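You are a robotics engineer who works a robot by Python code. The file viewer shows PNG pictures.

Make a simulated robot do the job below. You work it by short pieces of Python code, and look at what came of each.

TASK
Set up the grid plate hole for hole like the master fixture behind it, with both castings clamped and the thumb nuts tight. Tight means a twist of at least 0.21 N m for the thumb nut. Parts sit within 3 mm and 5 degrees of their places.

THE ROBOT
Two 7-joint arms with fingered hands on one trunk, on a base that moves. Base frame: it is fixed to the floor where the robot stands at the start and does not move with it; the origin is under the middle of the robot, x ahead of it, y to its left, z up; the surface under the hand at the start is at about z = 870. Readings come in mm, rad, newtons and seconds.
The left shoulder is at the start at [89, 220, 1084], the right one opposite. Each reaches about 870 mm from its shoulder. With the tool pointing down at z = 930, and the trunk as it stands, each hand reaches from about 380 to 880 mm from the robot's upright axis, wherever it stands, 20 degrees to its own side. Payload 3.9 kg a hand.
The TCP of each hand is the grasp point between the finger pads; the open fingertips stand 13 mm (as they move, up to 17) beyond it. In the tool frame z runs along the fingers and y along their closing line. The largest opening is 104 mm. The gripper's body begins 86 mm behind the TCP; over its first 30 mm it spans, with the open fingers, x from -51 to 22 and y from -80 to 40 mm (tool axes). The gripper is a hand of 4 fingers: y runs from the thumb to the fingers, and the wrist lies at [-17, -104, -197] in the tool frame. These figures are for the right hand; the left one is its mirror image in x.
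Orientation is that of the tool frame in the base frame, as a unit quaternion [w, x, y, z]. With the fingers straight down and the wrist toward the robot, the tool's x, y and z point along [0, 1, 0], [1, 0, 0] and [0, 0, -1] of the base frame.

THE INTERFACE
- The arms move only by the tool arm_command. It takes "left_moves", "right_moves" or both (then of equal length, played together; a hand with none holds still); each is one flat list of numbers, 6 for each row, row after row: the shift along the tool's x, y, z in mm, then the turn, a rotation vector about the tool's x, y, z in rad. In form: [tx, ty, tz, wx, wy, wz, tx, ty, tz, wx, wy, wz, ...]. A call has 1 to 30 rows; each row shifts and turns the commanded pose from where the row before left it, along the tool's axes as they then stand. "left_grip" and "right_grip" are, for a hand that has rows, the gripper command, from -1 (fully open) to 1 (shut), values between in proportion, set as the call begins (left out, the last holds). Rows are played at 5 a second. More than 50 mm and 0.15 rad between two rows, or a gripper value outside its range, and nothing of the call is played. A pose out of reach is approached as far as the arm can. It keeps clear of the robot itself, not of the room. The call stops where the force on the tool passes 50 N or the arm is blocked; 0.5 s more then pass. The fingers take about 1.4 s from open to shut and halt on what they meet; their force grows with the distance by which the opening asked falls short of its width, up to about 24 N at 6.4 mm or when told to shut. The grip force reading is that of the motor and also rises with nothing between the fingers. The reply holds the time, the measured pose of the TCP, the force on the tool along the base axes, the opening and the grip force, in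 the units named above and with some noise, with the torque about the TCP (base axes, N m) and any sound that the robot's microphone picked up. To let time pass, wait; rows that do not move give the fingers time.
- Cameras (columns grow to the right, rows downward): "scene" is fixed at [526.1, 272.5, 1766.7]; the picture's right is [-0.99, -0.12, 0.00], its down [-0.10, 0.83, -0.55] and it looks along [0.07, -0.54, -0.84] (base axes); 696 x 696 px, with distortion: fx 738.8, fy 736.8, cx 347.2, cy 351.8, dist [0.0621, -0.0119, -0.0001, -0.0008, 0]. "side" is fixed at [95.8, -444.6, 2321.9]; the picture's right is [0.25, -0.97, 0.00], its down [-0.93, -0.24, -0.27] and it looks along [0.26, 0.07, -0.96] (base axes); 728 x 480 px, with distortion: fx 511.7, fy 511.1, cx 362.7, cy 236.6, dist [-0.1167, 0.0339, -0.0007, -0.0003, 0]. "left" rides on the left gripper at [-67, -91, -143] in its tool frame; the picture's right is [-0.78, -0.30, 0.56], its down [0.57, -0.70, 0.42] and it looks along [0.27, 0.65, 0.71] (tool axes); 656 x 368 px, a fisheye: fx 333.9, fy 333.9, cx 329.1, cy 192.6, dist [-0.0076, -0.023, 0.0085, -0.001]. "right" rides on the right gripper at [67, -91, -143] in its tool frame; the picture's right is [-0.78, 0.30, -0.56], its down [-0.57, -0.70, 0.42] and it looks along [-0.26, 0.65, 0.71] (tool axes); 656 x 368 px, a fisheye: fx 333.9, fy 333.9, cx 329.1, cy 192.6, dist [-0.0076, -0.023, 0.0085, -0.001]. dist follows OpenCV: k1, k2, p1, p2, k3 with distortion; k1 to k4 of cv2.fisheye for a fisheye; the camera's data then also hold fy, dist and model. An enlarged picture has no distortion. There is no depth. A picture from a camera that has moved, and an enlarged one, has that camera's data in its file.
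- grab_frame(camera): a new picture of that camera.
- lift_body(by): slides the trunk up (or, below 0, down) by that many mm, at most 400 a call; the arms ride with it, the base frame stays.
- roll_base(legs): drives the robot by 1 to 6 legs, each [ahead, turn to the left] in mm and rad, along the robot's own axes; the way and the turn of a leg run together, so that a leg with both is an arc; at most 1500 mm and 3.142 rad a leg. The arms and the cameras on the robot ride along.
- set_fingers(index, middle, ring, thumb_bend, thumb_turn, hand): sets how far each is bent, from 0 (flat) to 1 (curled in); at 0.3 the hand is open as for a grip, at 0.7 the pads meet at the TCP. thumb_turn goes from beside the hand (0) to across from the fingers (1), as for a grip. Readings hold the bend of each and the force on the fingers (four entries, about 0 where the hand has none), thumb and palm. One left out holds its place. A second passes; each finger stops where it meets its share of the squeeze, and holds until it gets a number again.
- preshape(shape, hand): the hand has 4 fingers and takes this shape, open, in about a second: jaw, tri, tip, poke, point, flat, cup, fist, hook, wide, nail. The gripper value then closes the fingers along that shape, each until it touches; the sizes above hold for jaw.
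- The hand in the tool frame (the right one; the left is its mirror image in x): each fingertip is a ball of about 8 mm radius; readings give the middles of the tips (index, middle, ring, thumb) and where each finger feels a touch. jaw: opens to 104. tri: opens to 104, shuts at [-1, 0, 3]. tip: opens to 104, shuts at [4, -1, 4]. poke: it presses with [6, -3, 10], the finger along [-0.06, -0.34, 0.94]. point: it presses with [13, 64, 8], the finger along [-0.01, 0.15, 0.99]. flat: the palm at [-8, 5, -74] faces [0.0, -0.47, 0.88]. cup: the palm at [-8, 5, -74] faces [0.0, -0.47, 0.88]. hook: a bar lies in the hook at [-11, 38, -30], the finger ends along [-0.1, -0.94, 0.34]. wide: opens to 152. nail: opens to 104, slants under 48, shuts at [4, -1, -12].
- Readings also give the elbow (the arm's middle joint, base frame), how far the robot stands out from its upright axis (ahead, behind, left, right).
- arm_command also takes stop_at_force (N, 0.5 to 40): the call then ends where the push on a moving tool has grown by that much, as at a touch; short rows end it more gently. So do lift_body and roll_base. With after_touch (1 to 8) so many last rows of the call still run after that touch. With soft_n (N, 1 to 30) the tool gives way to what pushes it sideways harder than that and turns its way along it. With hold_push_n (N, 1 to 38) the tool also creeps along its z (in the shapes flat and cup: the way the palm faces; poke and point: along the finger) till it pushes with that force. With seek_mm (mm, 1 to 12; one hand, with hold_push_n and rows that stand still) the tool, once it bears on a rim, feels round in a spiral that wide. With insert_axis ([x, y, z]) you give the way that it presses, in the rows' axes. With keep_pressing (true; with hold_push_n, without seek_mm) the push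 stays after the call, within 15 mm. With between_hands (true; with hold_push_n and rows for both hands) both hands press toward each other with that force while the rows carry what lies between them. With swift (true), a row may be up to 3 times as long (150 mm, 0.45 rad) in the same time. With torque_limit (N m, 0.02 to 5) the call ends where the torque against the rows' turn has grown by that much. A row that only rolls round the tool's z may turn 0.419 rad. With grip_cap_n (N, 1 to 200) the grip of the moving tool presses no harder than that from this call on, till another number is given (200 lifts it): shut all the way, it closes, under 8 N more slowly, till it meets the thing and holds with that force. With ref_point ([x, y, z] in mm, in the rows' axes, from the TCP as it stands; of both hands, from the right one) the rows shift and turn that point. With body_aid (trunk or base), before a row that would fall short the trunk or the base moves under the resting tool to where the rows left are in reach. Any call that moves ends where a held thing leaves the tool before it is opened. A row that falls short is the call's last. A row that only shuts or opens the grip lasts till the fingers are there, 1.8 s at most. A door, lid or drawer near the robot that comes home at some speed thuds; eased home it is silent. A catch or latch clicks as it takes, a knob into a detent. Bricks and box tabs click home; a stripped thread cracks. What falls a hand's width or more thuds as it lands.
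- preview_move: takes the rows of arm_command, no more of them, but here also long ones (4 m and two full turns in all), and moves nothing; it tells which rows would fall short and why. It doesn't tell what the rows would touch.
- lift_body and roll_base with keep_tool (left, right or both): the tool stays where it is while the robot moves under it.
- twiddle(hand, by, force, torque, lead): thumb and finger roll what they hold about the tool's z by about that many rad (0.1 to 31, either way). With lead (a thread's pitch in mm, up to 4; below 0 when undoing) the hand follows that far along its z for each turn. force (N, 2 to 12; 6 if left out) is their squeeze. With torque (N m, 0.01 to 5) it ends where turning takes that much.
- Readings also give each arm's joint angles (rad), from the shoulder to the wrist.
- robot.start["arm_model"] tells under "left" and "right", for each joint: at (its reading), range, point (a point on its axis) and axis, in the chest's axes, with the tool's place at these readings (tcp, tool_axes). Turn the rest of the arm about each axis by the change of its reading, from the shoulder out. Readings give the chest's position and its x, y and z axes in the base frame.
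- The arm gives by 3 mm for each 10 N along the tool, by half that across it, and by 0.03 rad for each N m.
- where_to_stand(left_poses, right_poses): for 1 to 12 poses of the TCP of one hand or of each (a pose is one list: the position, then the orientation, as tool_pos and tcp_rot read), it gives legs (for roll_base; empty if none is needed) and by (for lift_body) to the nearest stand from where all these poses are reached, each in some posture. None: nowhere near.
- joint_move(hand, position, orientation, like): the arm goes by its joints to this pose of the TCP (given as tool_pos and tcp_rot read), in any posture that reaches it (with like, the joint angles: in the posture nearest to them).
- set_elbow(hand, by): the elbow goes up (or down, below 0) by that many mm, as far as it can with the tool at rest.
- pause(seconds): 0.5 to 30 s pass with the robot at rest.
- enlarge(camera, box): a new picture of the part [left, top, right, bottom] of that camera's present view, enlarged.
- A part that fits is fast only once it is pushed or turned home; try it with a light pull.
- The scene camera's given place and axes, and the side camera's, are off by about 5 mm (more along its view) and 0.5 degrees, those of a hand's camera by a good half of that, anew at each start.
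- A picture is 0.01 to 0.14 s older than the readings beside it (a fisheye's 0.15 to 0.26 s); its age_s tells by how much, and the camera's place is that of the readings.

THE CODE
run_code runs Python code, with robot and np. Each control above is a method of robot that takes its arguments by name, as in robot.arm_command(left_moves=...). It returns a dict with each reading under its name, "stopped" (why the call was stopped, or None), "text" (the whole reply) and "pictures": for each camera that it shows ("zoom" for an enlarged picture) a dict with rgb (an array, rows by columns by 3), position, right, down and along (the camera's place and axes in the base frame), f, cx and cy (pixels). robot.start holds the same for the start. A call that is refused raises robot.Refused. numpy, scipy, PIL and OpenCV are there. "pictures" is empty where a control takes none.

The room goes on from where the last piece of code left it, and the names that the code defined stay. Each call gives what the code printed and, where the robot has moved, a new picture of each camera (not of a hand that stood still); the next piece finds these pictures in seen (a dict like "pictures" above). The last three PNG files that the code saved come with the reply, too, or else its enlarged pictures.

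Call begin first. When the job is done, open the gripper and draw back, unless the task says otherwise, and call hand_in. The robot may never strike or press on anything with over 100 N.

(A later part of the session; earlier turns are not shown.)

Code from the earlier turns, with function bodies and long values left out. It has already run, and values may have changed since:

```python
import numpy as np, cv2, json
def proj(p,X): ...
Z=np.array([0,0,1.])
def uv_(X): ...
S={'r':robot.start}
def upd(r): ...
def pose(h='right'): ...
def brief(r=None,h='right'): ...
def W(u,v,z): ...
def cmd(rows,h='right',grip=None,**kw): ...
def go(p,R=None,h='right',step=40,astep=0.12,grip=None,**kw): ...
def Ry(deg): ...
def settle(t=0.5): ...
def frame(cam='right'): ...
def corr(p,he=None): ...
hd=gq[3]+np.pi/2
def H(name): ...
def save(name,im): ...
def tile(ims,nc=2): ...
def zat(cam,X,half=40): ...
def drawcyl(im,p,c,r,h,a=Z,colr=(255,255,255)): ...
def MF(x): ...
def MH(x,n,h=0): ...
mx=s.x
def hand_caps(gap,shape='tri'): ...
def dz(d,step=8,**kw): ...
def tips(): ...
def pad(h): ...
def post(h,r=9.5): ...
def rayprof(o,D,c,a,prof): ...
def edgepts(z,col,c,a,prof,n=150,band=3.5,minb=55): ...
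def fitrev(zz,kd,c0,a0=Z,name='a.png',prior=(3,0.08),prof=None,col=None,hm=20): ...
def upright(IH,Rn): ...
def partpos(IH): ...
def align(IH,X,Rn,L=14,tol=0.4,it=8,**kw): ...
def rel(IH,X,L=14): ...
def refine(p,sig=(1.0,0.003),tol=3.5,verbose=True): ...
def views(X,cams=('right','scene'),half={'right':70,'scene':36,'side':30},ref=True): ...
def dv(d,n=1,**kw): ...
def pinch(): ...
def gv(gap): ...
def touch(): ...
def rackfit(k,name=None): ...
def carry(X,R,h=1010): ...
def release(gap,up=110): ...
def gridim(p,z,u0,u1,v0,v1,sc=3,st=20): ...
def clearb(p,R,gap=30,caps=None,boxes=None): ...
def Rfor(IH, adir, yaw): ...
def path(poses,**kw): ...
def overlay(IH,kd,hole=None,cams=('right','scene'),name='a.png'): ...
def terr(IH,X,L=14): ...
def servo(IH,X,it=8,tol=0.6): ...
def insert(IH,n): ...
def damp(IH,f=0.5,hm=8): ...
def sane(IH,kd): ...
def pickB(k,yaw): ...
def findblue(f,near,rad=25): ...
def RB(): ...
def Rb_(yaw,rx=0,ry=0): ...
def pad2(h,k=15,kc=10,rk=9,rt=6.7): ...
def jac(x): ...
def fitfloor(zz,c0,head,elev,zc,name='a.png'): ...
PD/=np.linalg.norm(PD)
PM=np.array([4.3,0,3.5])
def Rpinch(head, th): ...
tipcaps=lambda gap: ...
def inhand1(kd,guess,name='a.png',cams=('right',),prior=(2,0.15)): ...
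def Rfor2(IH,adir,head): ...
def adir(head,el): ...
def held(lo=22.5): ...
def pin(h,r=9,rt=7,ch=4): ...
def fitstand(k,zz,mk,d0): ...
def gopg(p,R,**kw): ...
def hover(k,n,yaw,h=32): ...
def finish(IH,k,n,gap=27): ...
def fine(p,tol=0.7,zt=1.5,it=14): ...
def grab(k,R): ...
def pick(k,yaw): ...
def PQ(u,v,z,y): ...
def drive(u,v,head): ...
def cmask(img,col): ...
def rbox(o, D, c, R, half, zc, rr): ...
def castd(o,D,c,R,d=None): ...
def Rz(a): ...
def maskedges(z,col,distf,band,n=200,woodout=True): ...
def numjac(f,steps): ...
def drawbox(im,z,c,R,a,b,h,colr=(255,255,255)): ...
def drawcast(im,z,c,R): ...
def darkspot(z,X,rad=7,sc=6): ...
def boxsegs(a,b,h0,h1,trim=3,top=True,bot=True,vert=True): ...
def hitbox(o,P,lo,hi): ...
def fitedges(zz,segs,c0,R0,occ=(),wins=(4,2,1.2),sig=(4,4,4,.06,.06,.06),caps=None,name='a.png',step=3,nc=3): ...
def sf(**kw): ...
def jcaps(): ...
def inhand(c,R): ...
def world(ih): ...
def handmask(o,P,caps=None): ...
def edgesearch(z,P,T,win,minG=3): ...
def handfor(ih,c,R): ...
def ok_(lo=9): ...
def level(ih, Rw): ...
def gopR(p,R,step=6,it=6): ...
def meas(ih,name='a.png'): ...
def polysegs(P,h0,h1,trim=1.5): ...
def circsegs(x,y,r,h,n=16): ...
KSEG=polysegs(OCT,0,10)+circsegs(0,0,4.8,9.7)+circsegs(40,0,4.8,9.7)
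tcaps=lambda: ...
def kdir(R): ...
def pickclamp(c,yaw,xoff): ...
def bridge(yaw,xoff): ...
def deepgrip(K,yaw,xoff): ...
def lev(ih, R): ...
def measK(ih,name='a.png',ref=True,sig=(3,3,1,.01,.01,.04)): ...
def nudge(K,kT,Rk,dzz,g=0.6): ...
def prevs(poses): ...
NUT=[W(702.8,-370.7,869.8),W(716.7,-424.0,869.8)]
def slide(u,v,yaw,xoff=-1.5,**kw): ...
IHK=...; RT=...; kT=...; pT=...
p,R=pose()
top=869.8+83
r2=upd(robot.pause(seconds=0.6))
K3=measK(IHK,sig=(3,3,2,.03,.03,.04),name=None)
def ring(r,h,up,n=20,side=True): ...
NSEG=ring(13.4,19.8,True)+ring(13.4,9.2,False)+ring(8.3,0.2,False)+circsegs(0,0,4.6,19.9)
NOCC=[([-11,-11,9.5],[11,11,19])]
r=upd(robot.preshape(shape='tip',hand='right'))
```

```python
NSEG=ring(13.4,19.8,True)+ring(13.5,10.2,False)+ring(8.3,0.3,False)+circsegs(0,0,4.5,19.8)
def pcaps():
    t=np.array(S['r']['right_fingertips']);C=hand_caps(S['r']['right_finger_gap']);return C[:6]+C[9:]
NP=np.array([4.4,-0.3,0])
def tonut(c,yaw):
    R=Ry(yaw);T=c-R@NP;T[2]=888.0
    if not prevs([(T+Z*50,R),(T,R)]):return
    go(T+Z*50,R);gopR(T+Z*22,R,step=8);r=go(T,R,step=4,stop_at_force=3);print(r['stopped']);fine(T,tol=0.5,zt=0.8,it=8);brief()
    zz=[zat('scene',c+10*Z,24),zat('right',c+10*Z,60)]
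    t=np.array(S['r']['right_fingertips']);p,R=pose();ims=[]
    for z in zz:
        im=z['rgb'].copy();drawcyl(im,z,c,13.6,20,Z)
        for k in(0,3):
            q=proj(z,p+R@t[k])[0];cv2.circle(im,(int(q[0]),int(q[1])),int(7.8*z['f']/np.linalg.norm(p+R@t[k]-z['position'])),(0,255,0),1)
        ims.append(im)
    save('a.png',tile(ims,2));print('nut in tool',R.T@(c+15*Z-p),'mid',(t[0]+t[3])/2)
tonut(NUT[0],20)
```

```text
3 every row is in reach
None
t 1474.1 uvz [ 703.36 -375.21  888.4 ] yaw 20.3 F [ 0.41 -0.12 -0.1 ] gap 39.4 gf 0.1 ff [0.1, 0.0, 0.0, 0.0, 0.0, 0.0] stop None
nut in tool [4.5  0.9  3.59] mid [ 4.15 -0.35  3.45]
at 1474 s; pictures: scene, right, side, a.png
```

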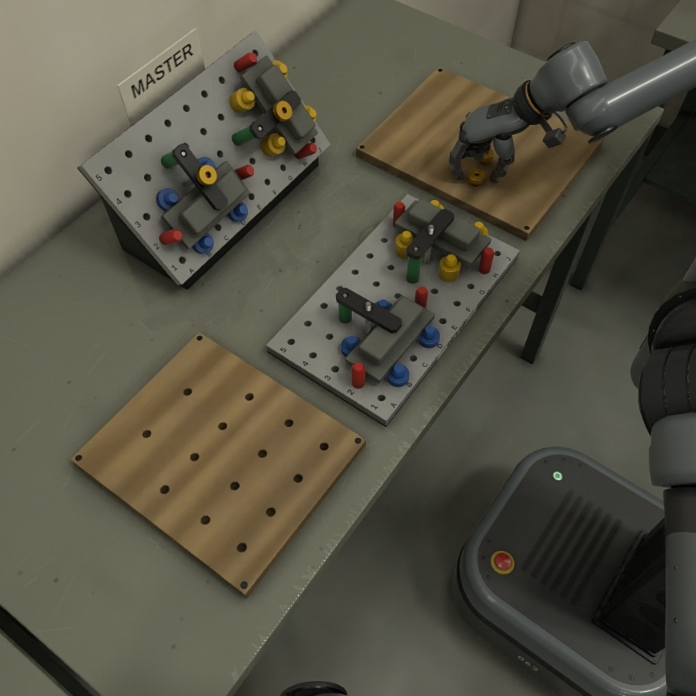

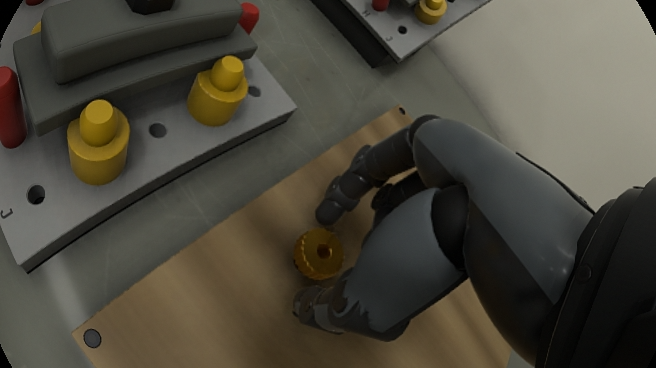

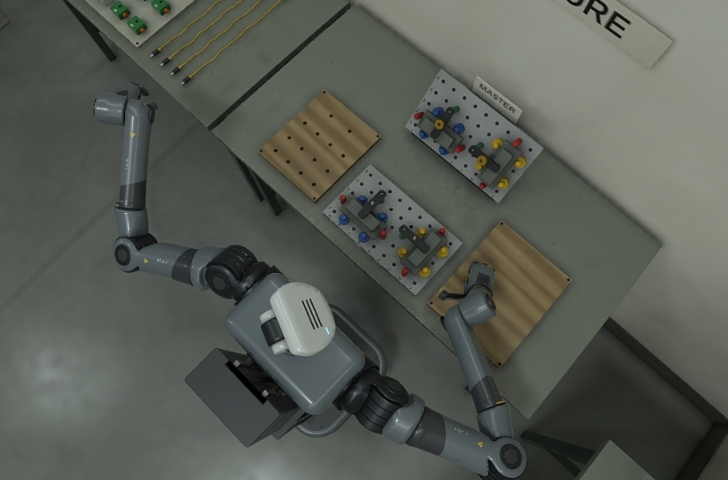

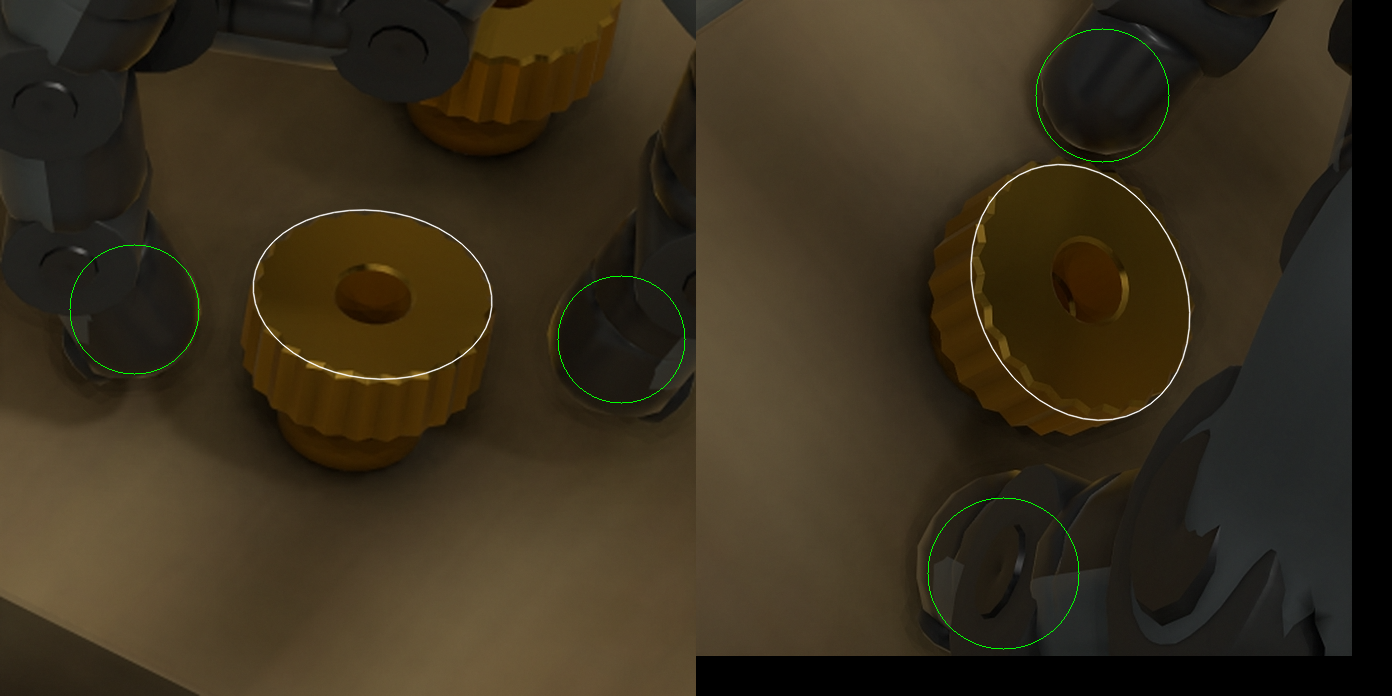

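```python
def gripnut(c):
    r=cmd([[0]*6],grip=gv(19),grip_cap_n=11);settle(0.8);brief();tips();touch()
    pg,Rg=pose()
    if S['r']['right_grip_force']>6:
        r=dz(12,2);r=upd(robot.pause(seconds=3));brief();tips();touch();print(r['right_mean force'])
    c0=c+pose()[0]-pg
    zz=[zat('scene',c0+10*Z,20),zat('right',c0+10*Z,50)]
    N=fitedges(zz,NSEG,c0,Rz(0),NOCC,wins=(2.5,1.5,1),caps=pcaps(),step=2,sig=(3,3,2,.08,.08,.0005))
    ih=inhand(*N);print('in hand',ih[0],ih[1][:,2]);return ih
IHN=gripnut(NUT[0])
```

```text
t 1476.2 uvz [ 703.53 -375.11  888.2 ] yaw 20.3 F [0.26 0.14 0.3 ] gap 22.7 gf 11.2 ff [9.7, 0.1, 0.0, 0.1, 9.9, 0.1] stop None
[[8.2, 16.1, 3.9], [-11.0, -3.3, -55.5], [-29.7, -5.3, -63.2], [-1.3, -21.6, 3.1]]
['right_touch: [[7.1, 11.7, 3.4], -, -, [-0.3, -15.4, 3.1]]']
t 1480.8 uvz [ 704.05 -374.6   900.5 ] yaw 20.3 F [ 0.77 -0.15 -1.  ] gap 22.9 gf 11.0 ff [10.1, 0.0, 0.1, 0.0, 10.1, 0.1] stop None
[[8.3, 17.1, 3.4], [-11.1, -1.7, -56.6], [-30.4, -3.9, -64.6], [0.1, -21.0, 3.1]]
['right_touch: [[7.7, 12.6, 4.4], -, -, [1.0, -15.0, 2.9]]']
[0.03, 0.1, -0.63]
fit n [104, 84] med 0.35 c [ 702.48 -370.83  881.8 ] dir -0.04 tilt [-2.62 -1.64]
in hand [ 4.11 -0.19 18.7 ] [-0.01 -0.05 -1.  ]
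at 1481 s; pictures: scene, right, side, a.png
```

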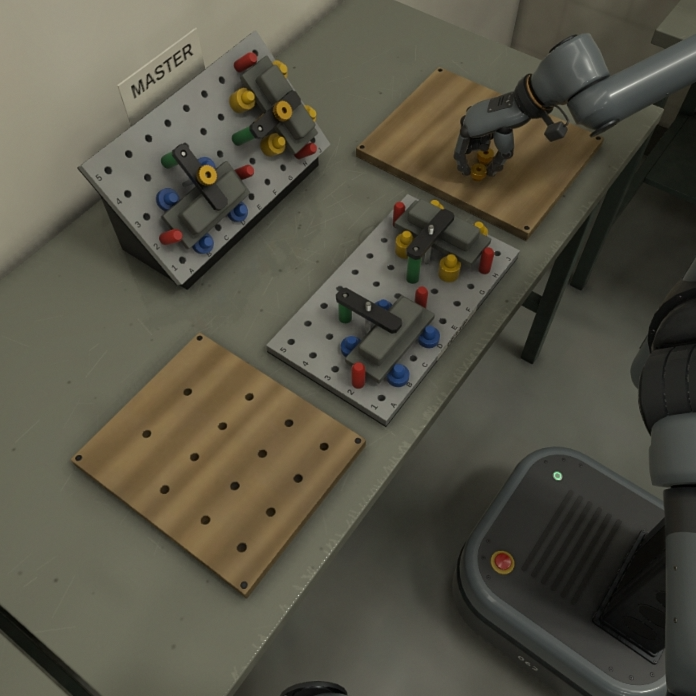

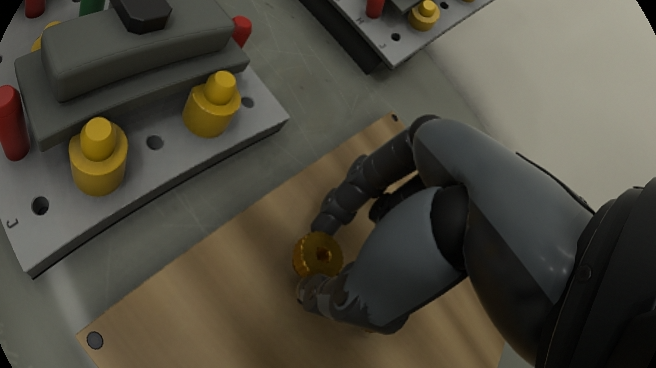

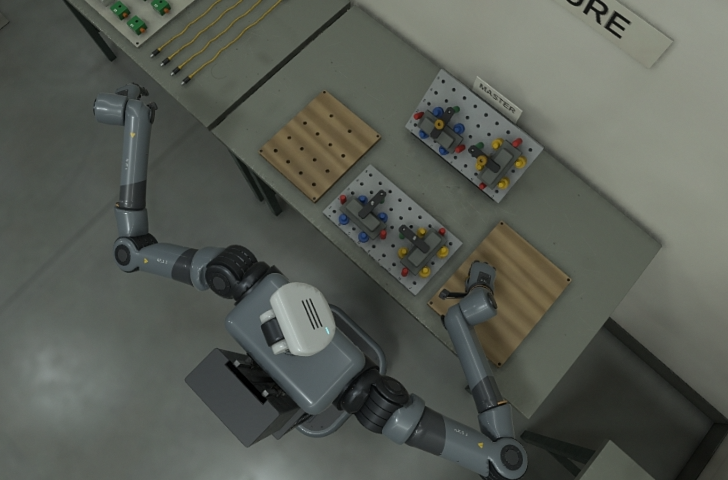

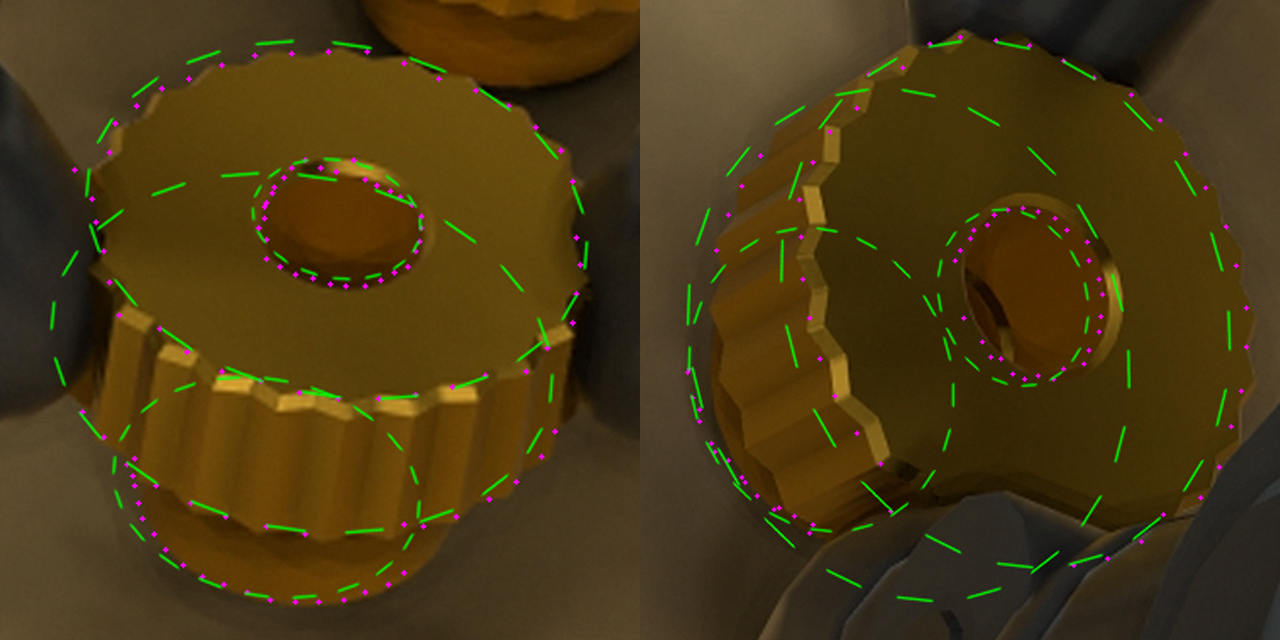

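```python
NSEG=ring(13.5,19.7,True)+ring(13.6,10.2,False)+ring(8.7,0.8,False)+circsegs(0,0,4.5,19.8)
IHN=(np.array([3.8,-1.0,18.4]),pose()[1].T@Rz(0))
sT=H('C3')+69*Z
def nutTCP(ih,c,yaw): R=Ry(yaw);return c-R@ih[0],R
pT,RT=nutTCP(IHN,sT,20)
p,R=pose()
if prevs([(p+Z*100,R),(pT+Z*45,RT),(pT,RT)]):
    go(p+Z*100,step=10)
    if ok_(7): go(pT+Z*43,RT,step=18)
    if ok_(7): gopR(pT+Z*6,RT,step=6)
brief();touch()
def measN(ih,name='a.png',sig=(3,3,1.5,.03,.03,.0005),c0=None):
    c1,R0=world(ih);c0=c1 if c0 is None else c0;zr=zat('right',c0+8*Z,55)
    f=corr(frame());f=corr(f,refine(f))
    for k in('position','right','down','along'):zr[k]=f[k]
    zz=[zat('scene',c0+8*Z,22),zr];S['zz']=zz
    N=fitedges(zz,NSEG,c0,Rz(0),NOCC,wins=(2.5,1.5,1,1),caps=pcaps(),step=2,sig=sig,name=name);print('pred',uv_(c1));return N
N=measN(IHN);print('stud',uv_(sT))
ims=[]
for z in S['zz']:
    im=np.clip(z['rgb']*1.4,0,255).astype(np.uint8);drawcyl(im,z,sT,3,0,Z);drawcyl(im,z,sT,4,-1.5,Z);drawcyl(im,z,N[0],8.7,0.8,Z);ims.append(im)
save('b.png',tile(ims,2))
```

```text
5 every row is in reach
t 1495.4 uvz [677.42 -21.09 963.2 ] yaw 19.9 F [-0.45  0.21 -1.3 ] gap 22.5 gf 10.4 ff [9.7, 0.0, 0.1, 0.0, 9.7, 0.1] stop None
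['right_touch: [[8.7, 12.2, 4.2], -, -, [1.1, -14.5, 2.9]]']
refine 11 mean err [-1.36  0.92] dx [0.85 0.1  0.69] [-0.04 -2.13 -1.21] res 1.04
fit n [104, 87] med 0.26 c [676.63 -17.64 944.05] dir 0.00 tilt [ 0.28 -0.82]
pred [675.19 -17.86 944.8 ]
stud [675.76 -18.69 938.81]
at 1495 s; pictures: scene, right, side, a.png, b.png
```

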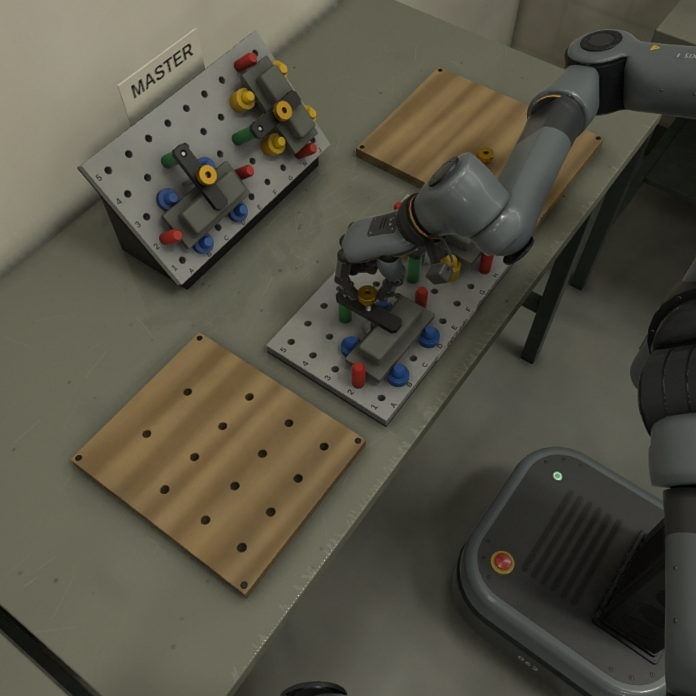

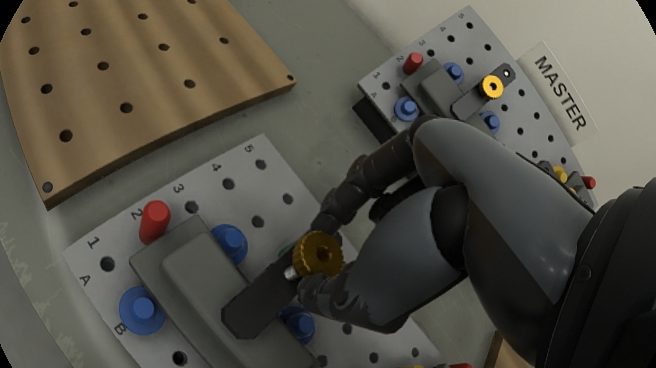

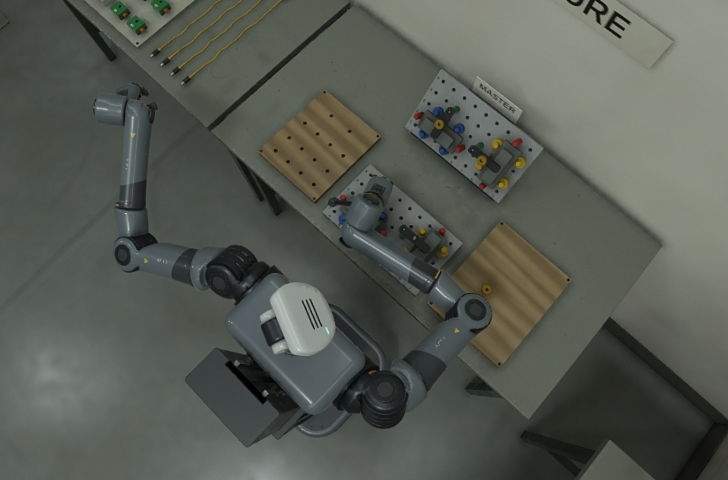

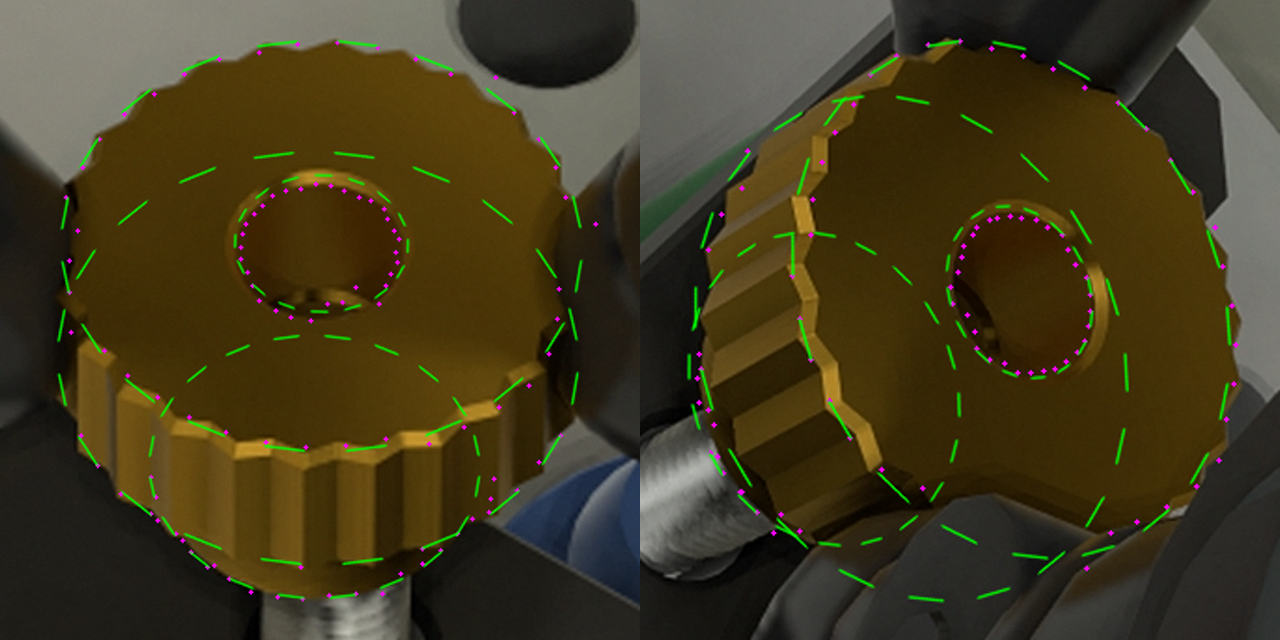

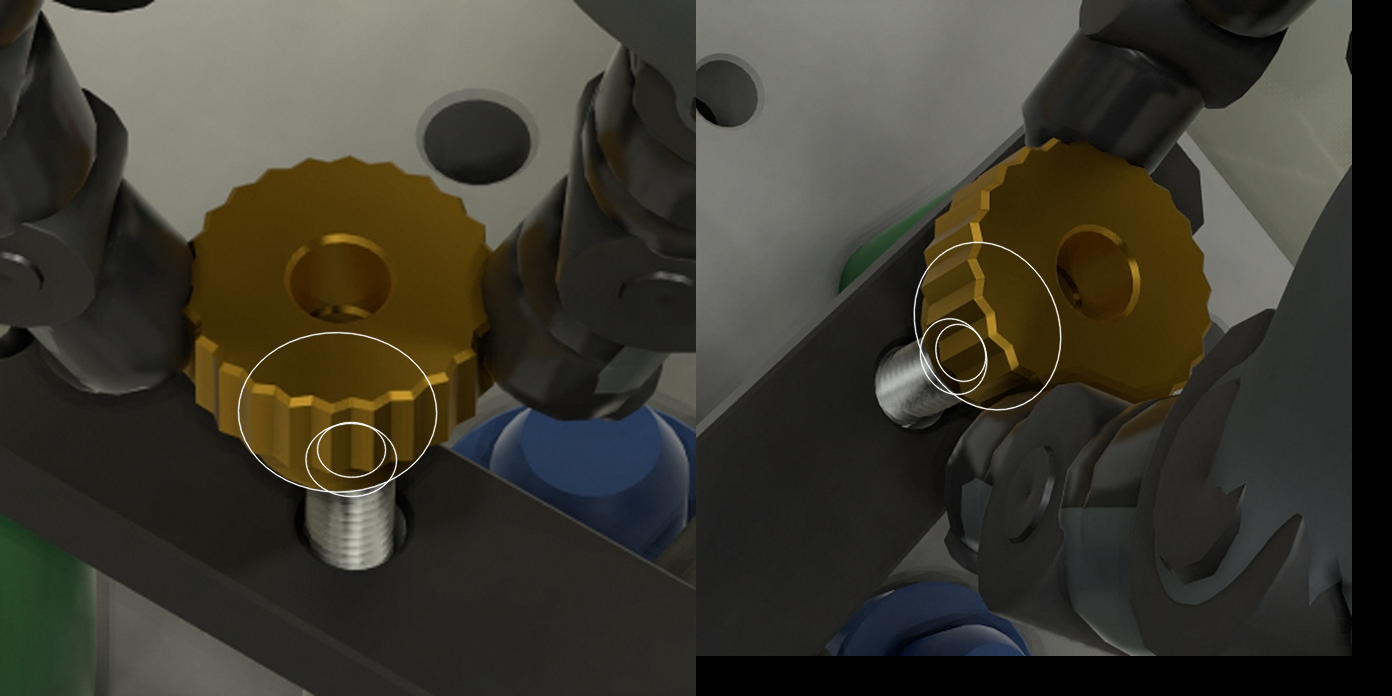

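```python
IHN=(inhand(*N)[0],IHN[1])
def setnut(N,sT):
    for k in range(6):
        e=sT-N[0]
        if np.linalg.norm(e[:2])<0.45 and -e[2]<3.5:break
        e[2]=0;p,R=pose();r=cmd([list(R.T@(e*0.6+Z*min(0,sT[2]+2-N[0][2]))/2)+[0,0,0]]*2,stop_at_force=2.5);settle()
        if r['stopped']:print(r['stopped']);break
        N=measN(IHN)
    r=dz(-12,0.8,stop_at_force=2.5);print(r['stopped']);r2=upd(robot.pause(seconds=0.6));brief();print(r2['right_mean force'],r2['right_moment']);touch()
    return measN(IHN,sig=(3,3,1.5,.05,.05,.0005))
N=setnut(N,sT)
```

```text
refine 10 mean err [-0.34  0.19] dx [0.03 0.27 0.36] [-0.61 -1.37 -1.52] res 0.78
fit n [97, 83] med 0.22 c [676.06 -19.44 940.12] dir -0.00 tilt [-0.33 -0.85]
pred [677.6  -18.36 939.95]
refine 10 mean err [-0.67 -1.19] dx [-0.38 -0.67  1.23] [-0.99  0.26 -0.74] res 0.88
fit n [97, 86] med 0.26 c [675.73 -17.99 940.81] dir -0.00 tilt [-0.28 -0.89]
pred [676.41 -17.64 941.85]
refine 11 mean err [0.37 0.34] dx [ 0.08  0.51 -0.23] [-0.15  0.01 -0.21] res 1.23
fit n [99, 85] med 0.25 c [676.39 -18.45 940.37] dir -0.00 tilt [-0.42 -0.99]
pred [676.89 -18.52 940.75]
refine 10 mean err [-0.04 -0.15] dx [-0.26  0.29  0.59] [-0.97 -0.51 -0.45] res 0.82
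fit n [96, 82] med 0.25 c [675.63 -19.45 940.  ] dir -0.00 tilt [-0.1  -0.94]
pred [676.88 -18.3  940.35]
refine 10 mean err [0.02 0.47] dx [-0.18 -0.17 -0.19] [ 1.5  -1.65  0.53] res 0.74
fit n [100, 87] med 0.21 c [674.63 -18.9  940.52] dir 0.00 tilt [ 0.09 -0.69]
pred [674.82 -19.31 940.65]
refine 10 mean err [-0.31  0.46] dx [0.29 0.66 1.07] [-0.43 -0.62 -2.02] res 0.65
fit n [98, 83] med 0.26 c [676.07 -18.77 940.19] dir 0.00 tilt [ 0.02 -0.74]
pred [676.91 -17.71 940.15]
stopped in row 13 (right hand): the force on the tool changed by as much as was asked; the commanded pose now lies on the row's line, as far along as the tool got
t 1506.5 uvz [678.25 -22.   951.7 ] yaw 19.9 F [-0.16 -1.8  -0.3 ] gap 21.8 gf 10.3 ff [9.5, 0.0, 0.0, 0.0, 9.6, 0.0] stop None
[-0.23, -0.6, 0.41] [0.01, -0.02, 0.01]
['right_touch: [[6.7, 11.3, 3.5], -, -, [-0.7, -15.2, 2.9]]']
refine 10 mean err [-1.17 -0.32] dx [ 0.17 -0.61  0.27] [-0.81 -1.82 -1.65] res 0.79
fit n [99, 83] med 0.26 c [676.92 -18.93 931.97] dir -0.02 tilt [-1.   -2.09]
pred [677.47 -18.54 932.55]
at 1507 s; pictures: scene, right, side, a.png
```

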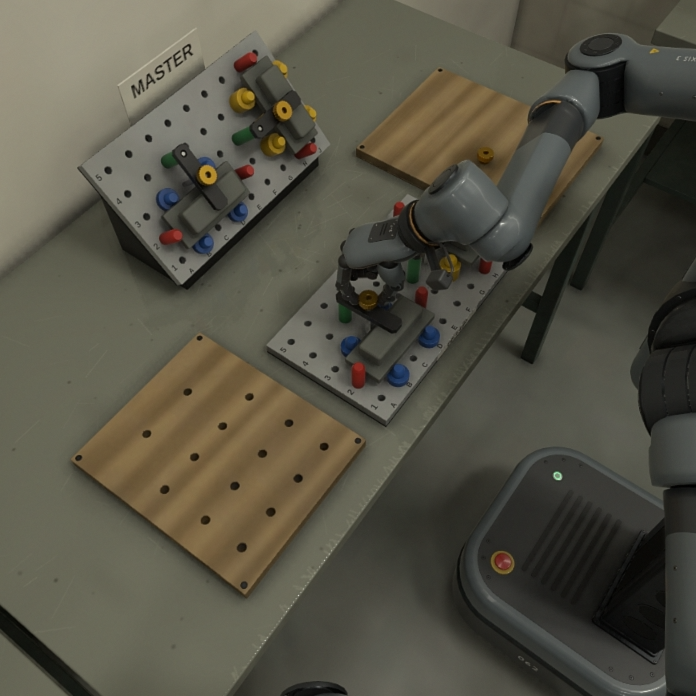

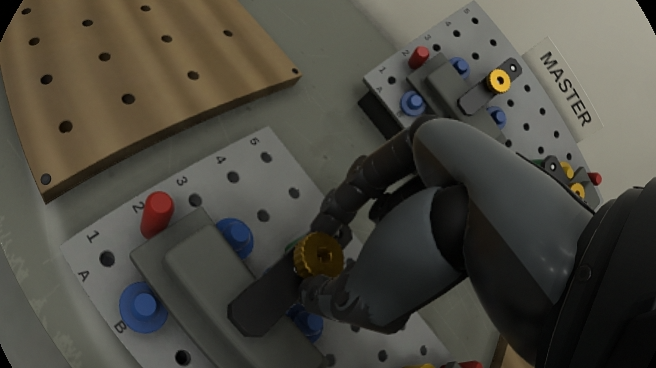

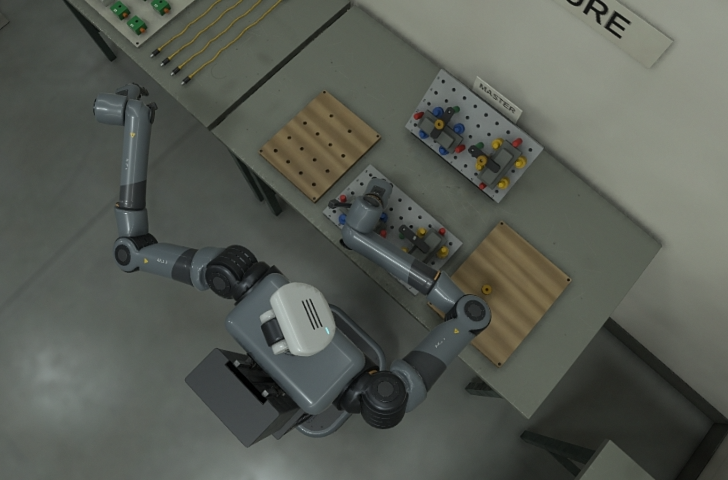

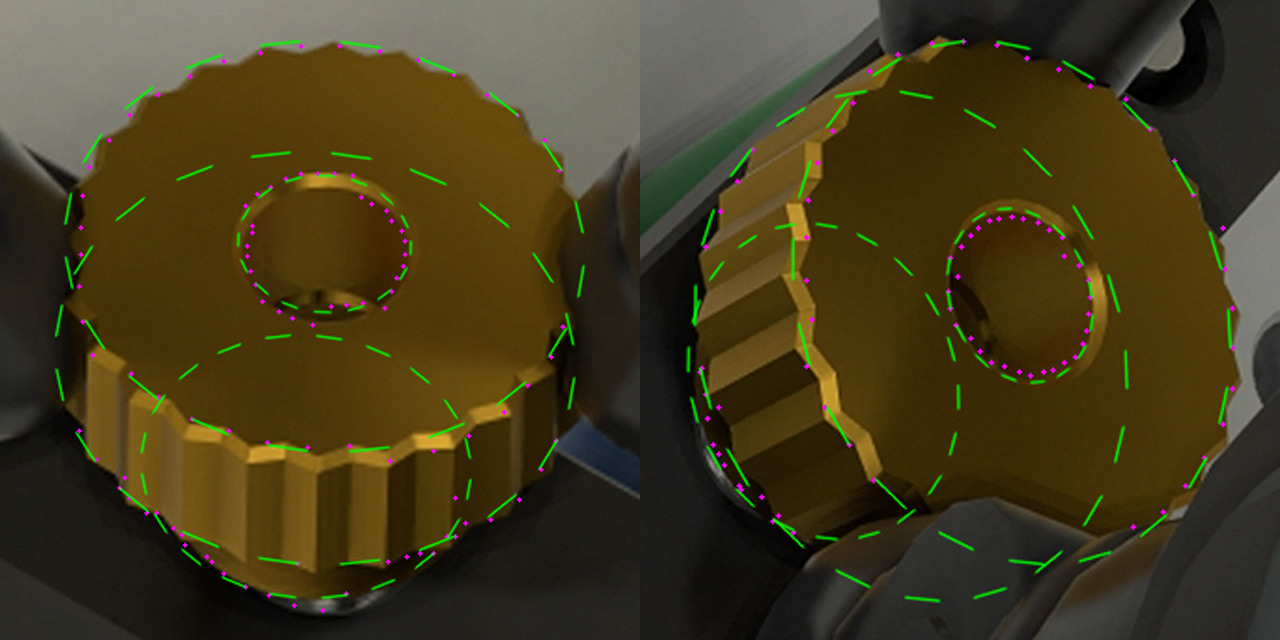

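```python
def tw(**kw):
    r=upd(robot.twiddle(hand='right',**kw));L=r['text'].split('\n')
    print([l for l in L if not l.startswith(('left_','right_','chest','robot x','stands','trunk'))]);brief();tips();print('moment',r['right_moment']);return r
def nutz(c0,name='a.png'):
    zr=zat('right',c0+8*Z,55);f=corr(frame());f=corr(f,refine(f,verbose=False))
    for k in('position','right','down','along'):zr[k]=f[k]
    zz=[zat('scene',c0+8*Z,22),zr];S['zz']=zz
    return fitedges(zz,NSEG,c0,Rz(0),NOCC,wins=(2.5,1.5,1,1),caps=pcaps(),step=2,sig=(1,1,3,.02,.02,.0005),name=name)
r=tw(by=6.3,lead=1.25,force=6,torque=0.1)
N=nutz(H('C3')*[1,1,0]+Z*931)
```

```text
['clock: 1535.0', 'fingers rolled: 6.301', 'strokes: 3']
t 1535.0 uvz [674.36 -18.2  950.3 ] yaw 18.8 F [-0.41  0.12  0.1 ] gap 33.6 gf 0.1 ff [0.0, 0.0, 0.0, 0.0, 0.0, 0.1] stop None
[[8.8, 23.3, 3.9], [-11.4, -3.1, -46.3], [-30.1, -6.8, -53.9], [-0.1, -24.7, 3.5]]
moment [0.0, -0.02, 0.02]
fit n [104, 93] med 0.19 c [676.36 -19.05 931.28] dir 0.00 tilt [ 0.23 -0.64]
at 1535 s; pictures: scene, right, side, a.png
```

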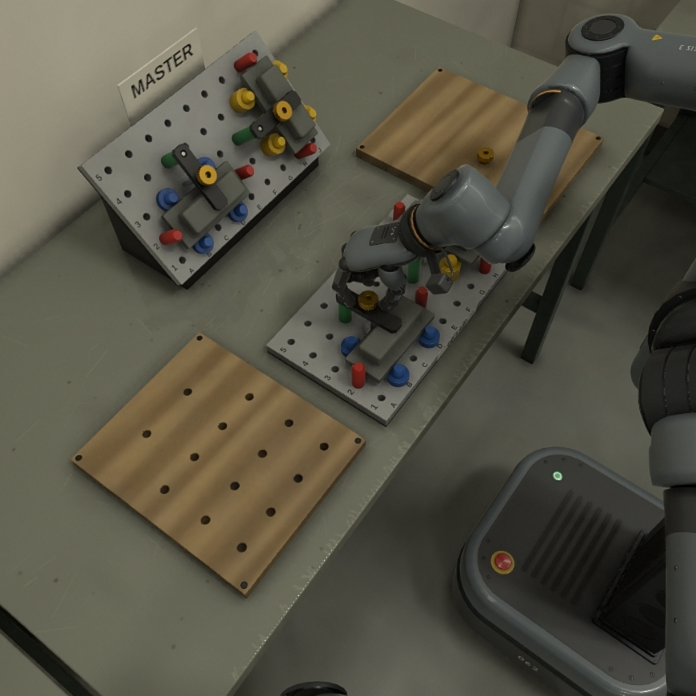

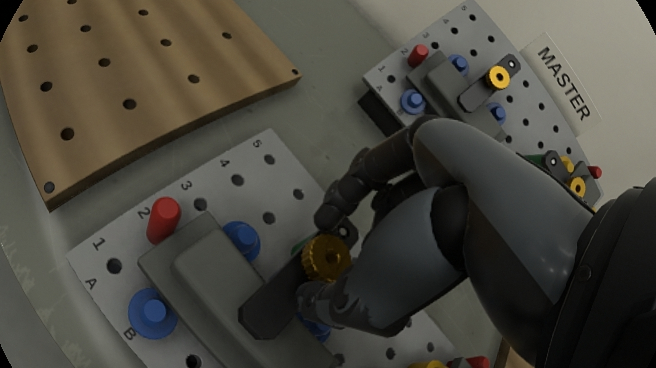

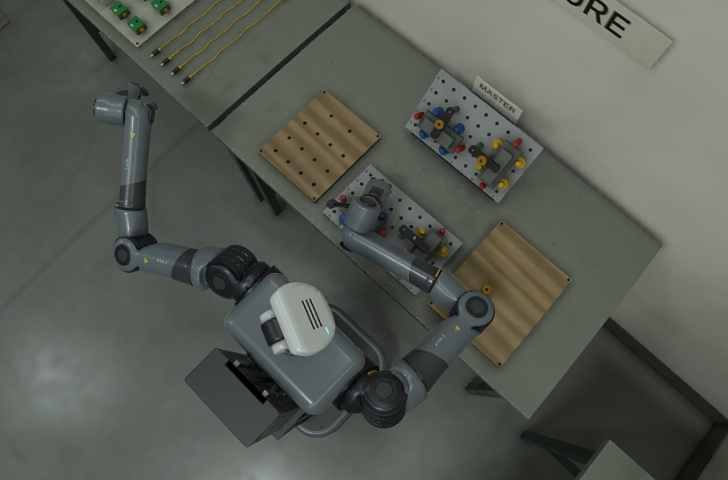

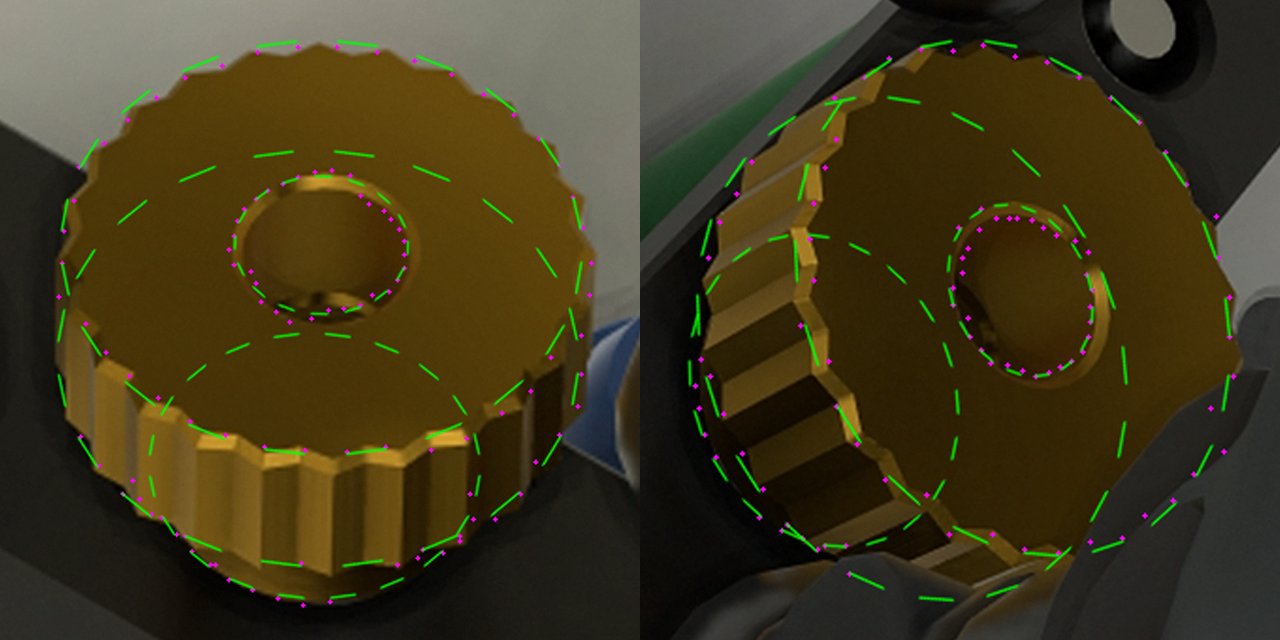

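```python
cmd([[0]*6],grip=gv(42));r=dz(30,6,stop_at_force=4);print(r['stopped'])
r=upd(robot.preshape(shape='tri',hand='right'));settle(0.6);cmd([[0]*6],grip=gv(42))
TC=np.array([-0.7,1.0,0])
def atnut(ax,zb,yaw):
    R=Ry(yaw);T=ax-R@TC;T[2]=zb+15+3.4;return T,R
ax=H('C3');zb=931.3
print(prevs([atnut(ax,zb+30,90),atnut(ax,zb,90),atnut(ax,zb,45),atnut(ax,zb,0),atnut(ax,zb,-45)]))
T,R=atnut(ax,zb,90);go(T+Z*30,R);gopR(T+Z*22,R);r=go(T,R,step=4,stop_at_force=3);print(r['stopped']);fine(T,tol=0.7,zt=0.8,it=6);brief();tips()
r=cmd([[0]*6],grip=gv(20),grip_cap_n=9);settle(0.6);brief();tips();touch();print(S['r']['right_mean force'],S['r']['right_moment'])
```

```text
None
10 every row is in reach
True
None
t 1551.5 uvz [674.61 -20.12 950.2 ] yaw 90.1 F [ 0.02 -0.45 -0.2 ] gap 42.6 gf 0.0 ff [0.0, 0.0, 0.0, 0.0, 0.1, 0.1] stop None
[[9.1, 28.9, 3.8], [-10.8, 29.3, 4.1], [-30.1, -6.8, -53.9], [0.0, -30.3, 3.0]]
t 1553.6 uvz [674.6  -19.89 949.7 ] yaw 90.1 F [-0.52 -0.51 -0.3 ] gap 23.4 gf 9.3 ff [4.0, 3.5, 0.0, 0.0, 7.3, 0.1] stop None
[[8.4, 18.6, 3.9], [-11.1, 18.3, 2.8], [-29.4, -6.2, -63.3], [0.2, -18.2, 2.1]]
['right_touch: [[5.7, 13.6, 4.2], [-7.5, 13.0, 3.2], -, [0.0, -13.8, 1.8]]']
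[-0.58, 0.41, -0.11] [0.01, 0.01, 0.02]
at 1554 s; pictures: scene, right, side
```

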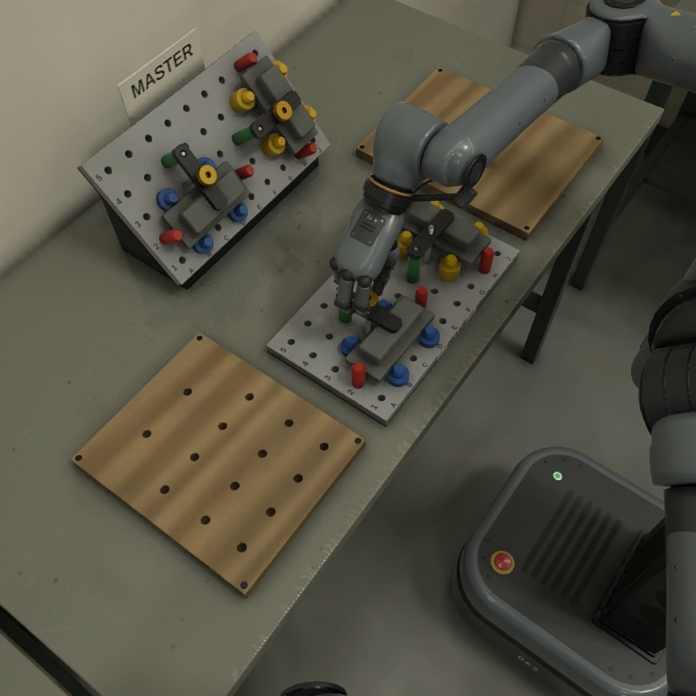

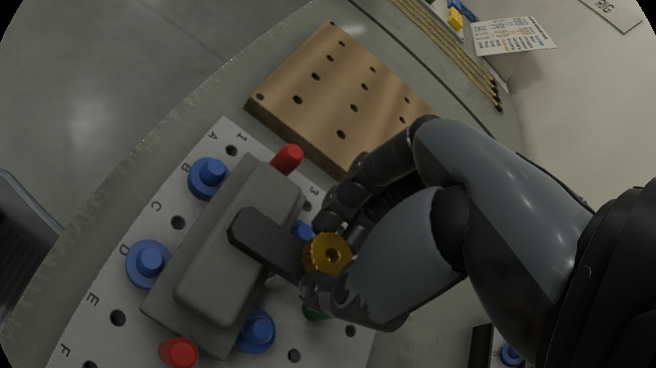

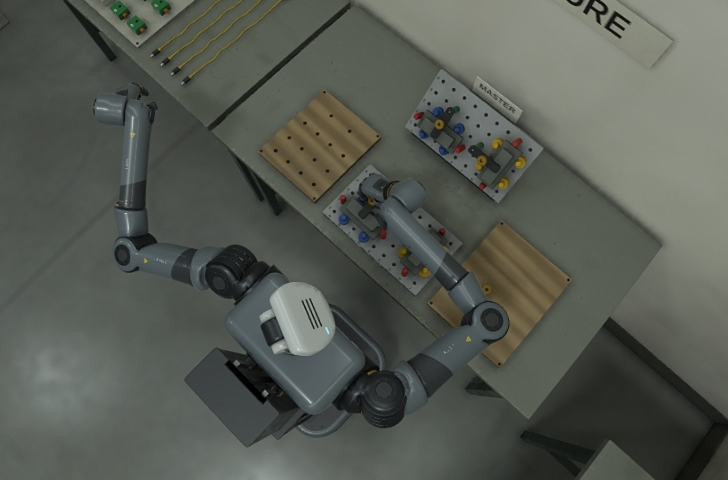

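```python
def yawnow(): R=pose()[1];return (np.degrees(np.arctan2(R[1,1],R[0,1])-hd)+180)%360-180
def tq():
    r=S['r'];p,R=pose();m=np.array(r['right_moment']);F=np.array(r.get('right_mean force',r['right_wrist_force']));d=R@TC/1000
    return -(m-np.cross(d,F))[2]*-1
def turn(a,per=0.1,lim=0.12,lead=1.25):
    n=max(1,int(np.ceil(abs(a)/per)));d=a/n
    return cmd([[0,0,lead*d/2/np.pi,0,0,d]]*n,ref_point=[float(x) for x in TC],torque_limit=lim)
def stat(s=''):
    r=S['r'];p,R=pose();print(s,'yaw %.1f'%yawnow(),'off',np.round(uv_(p+R@TC-ax)[:2],1),'z %.1f'%p[2],'F',np.round(uv_(r.get('right_mean force',r['right_wrist_force'])),1),'Mz',r['right_moment'][2],'ff',r['right_finger forces'][:2],r['right_finger forces'][4],(r['stopped'] or '')[:60],[l for l in r['text'].split('\n') if 'sound' in l.lower() or 'hear' in l.lower()])
for k in range(3):
    r=turn(0.785);stat()
    if r['stopped']:break
r=dz(2,1,stop_at_force=4);stat('pull');settle();stat();touch()
r=dz(-2 if not r['stopped'] else -1,1);settle();stat('back')
```

```text
yaw 45.0 off [0.5 1.7] z 950.1 F [-1.5 -0.9 -0.2] Mz 0.04 ff [3.7, 3.1] 7.6  []
 yaw -0.1 off [0.4 1.3] z 950.3 F [-0.8 -1.6 -0.1] Mz 0.04 ff [4.0, 3.5] 7.4  []
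 yaw -44.7 off [-1.3  1.2] z 949.4 F [ 0.2  0.2 -0.6] Mz 0.02 ff [3.6, 3.0] 6.1  []
pull yaw -44.6 off [-1.6  1.2] z 949.1 F [1.  0.5 2.8] Mz 0.0 ff [4.5, 4.6] 7.5 stopped in row 2 (right hand): the force on the tool changed []
 yaw -44.6 off [-1.4  1.1] z 949.0 F [-0.3 -1.   2.5] Mz 0.02 ff [2.7, 3.2] 4.3  []
['right_touch: [[6.4, 14.0, 3.4], [-6.2, 13.0, 2.7], -, [1.6, -13.2, 2.9]]']
back yaw -44.7 off [-2.7  0.5] z 948.8 F [-0.1 -0.6  3.4] Mz 0.0 ff [3.6, 4.1] 6.1  []
at 1562 s; pictures: scene, right, side
```

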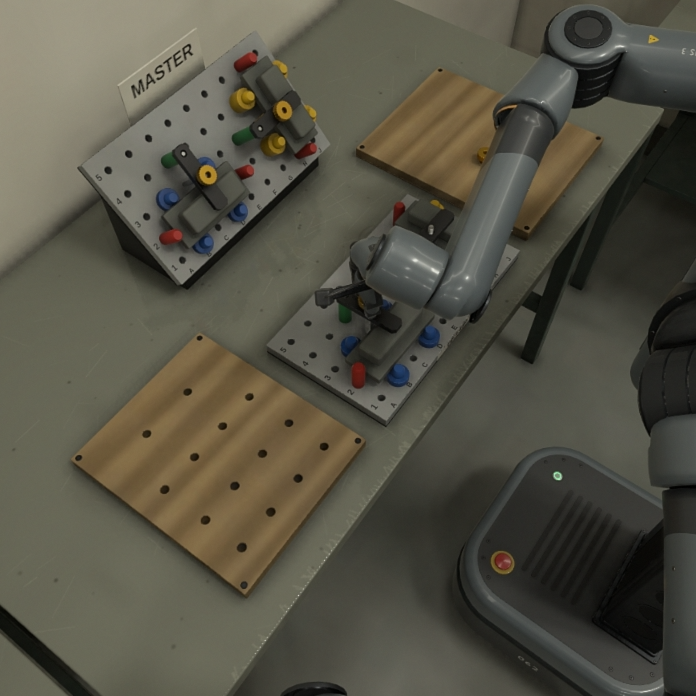

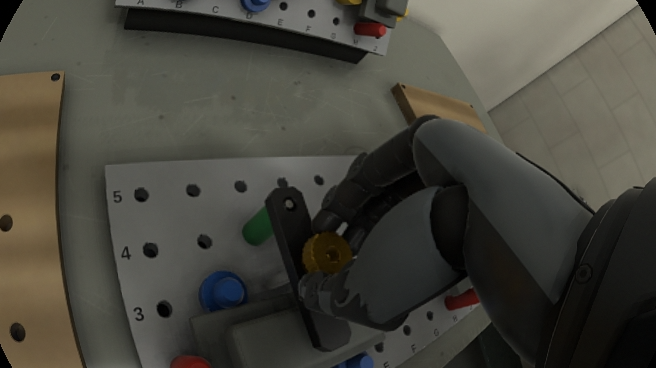

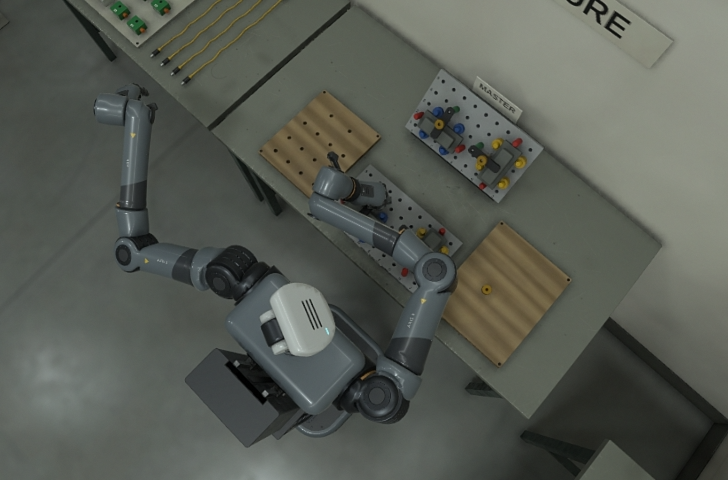

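```python
def reset(zb,yaw=90):
    cmd([[0]*6],grip=gv(41));
    y0=yawnow();n=int(np.ceil(abs(yaw-y0)/25))
    r=path([atnut(ax,zb,y) for y in np.linspace(y0,yaw,n+1)[1:]],stop_at_force=5) if n else S['r']
    if r['stopped']:return False
    fine(atnut(ax,zb,yaw)[0],tol=0.9,zt=1.0,it=4);return True
def stroke(zb,lim=0.12,a=2.3):
    if not reset(zb):return 'blocked'
    cmd([[0]*6],grip=gv(20),grip_cap_n=9);settle(0.5);stat('grip')
    r=turn(a,lim=lim);stat('turn');return r['stopped']
tot=0
for k in range(3):
    zb-=0.45;s=stroke(zb)
    if s:break
reset(zb,20);N=nutz(ax*[1,1,0]+Z*zb)
```

```text
grip yaw 89.6 off [ 0.6 -0.1] z 949.8 F [-0.  -0.7  0.2] Mz 0.0 ff [3.1, 1.8] 5.8  []
turn yaw -42.3 off [-0.2  1.4] z 951.4 F [ 1.4 -1.1  0.3] Mz 0.04 ff [2.2, 2.8] 3.4  []
grip yaw 90.2 off [-0.4 -0.5] z 947.7 F [0.3 0.4 0. ] Mz -0.01 ff [3.8, 4.1] 7.5  []
turn yaw -41.7 off [-0.6 -1.9] z 948.4 F [-0.1  1.4  0.5] Mz 0.06 ff [1.9, 1.9] 4.6  []
grip yaw 90.0 off [ 0.2 -0.1] z 949.1 F [-0.1  0.8  0. ] Mz -0.03 ff [3.1, 2.3] 3.6  []
turn yaw -41.9 off [ 0.  -0.3] z 947.8 F [-1.5 -1.8  0.5] Mz 0.0 ff [0.8, 1.5] 2.2  []
fit n [104, 92] med 0.26 c [675.95 -18.86 930.08] dir -0.00 tilt [-0.05 -0.55]
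at 1614 s; pictures: scene, right, side, a.png
```

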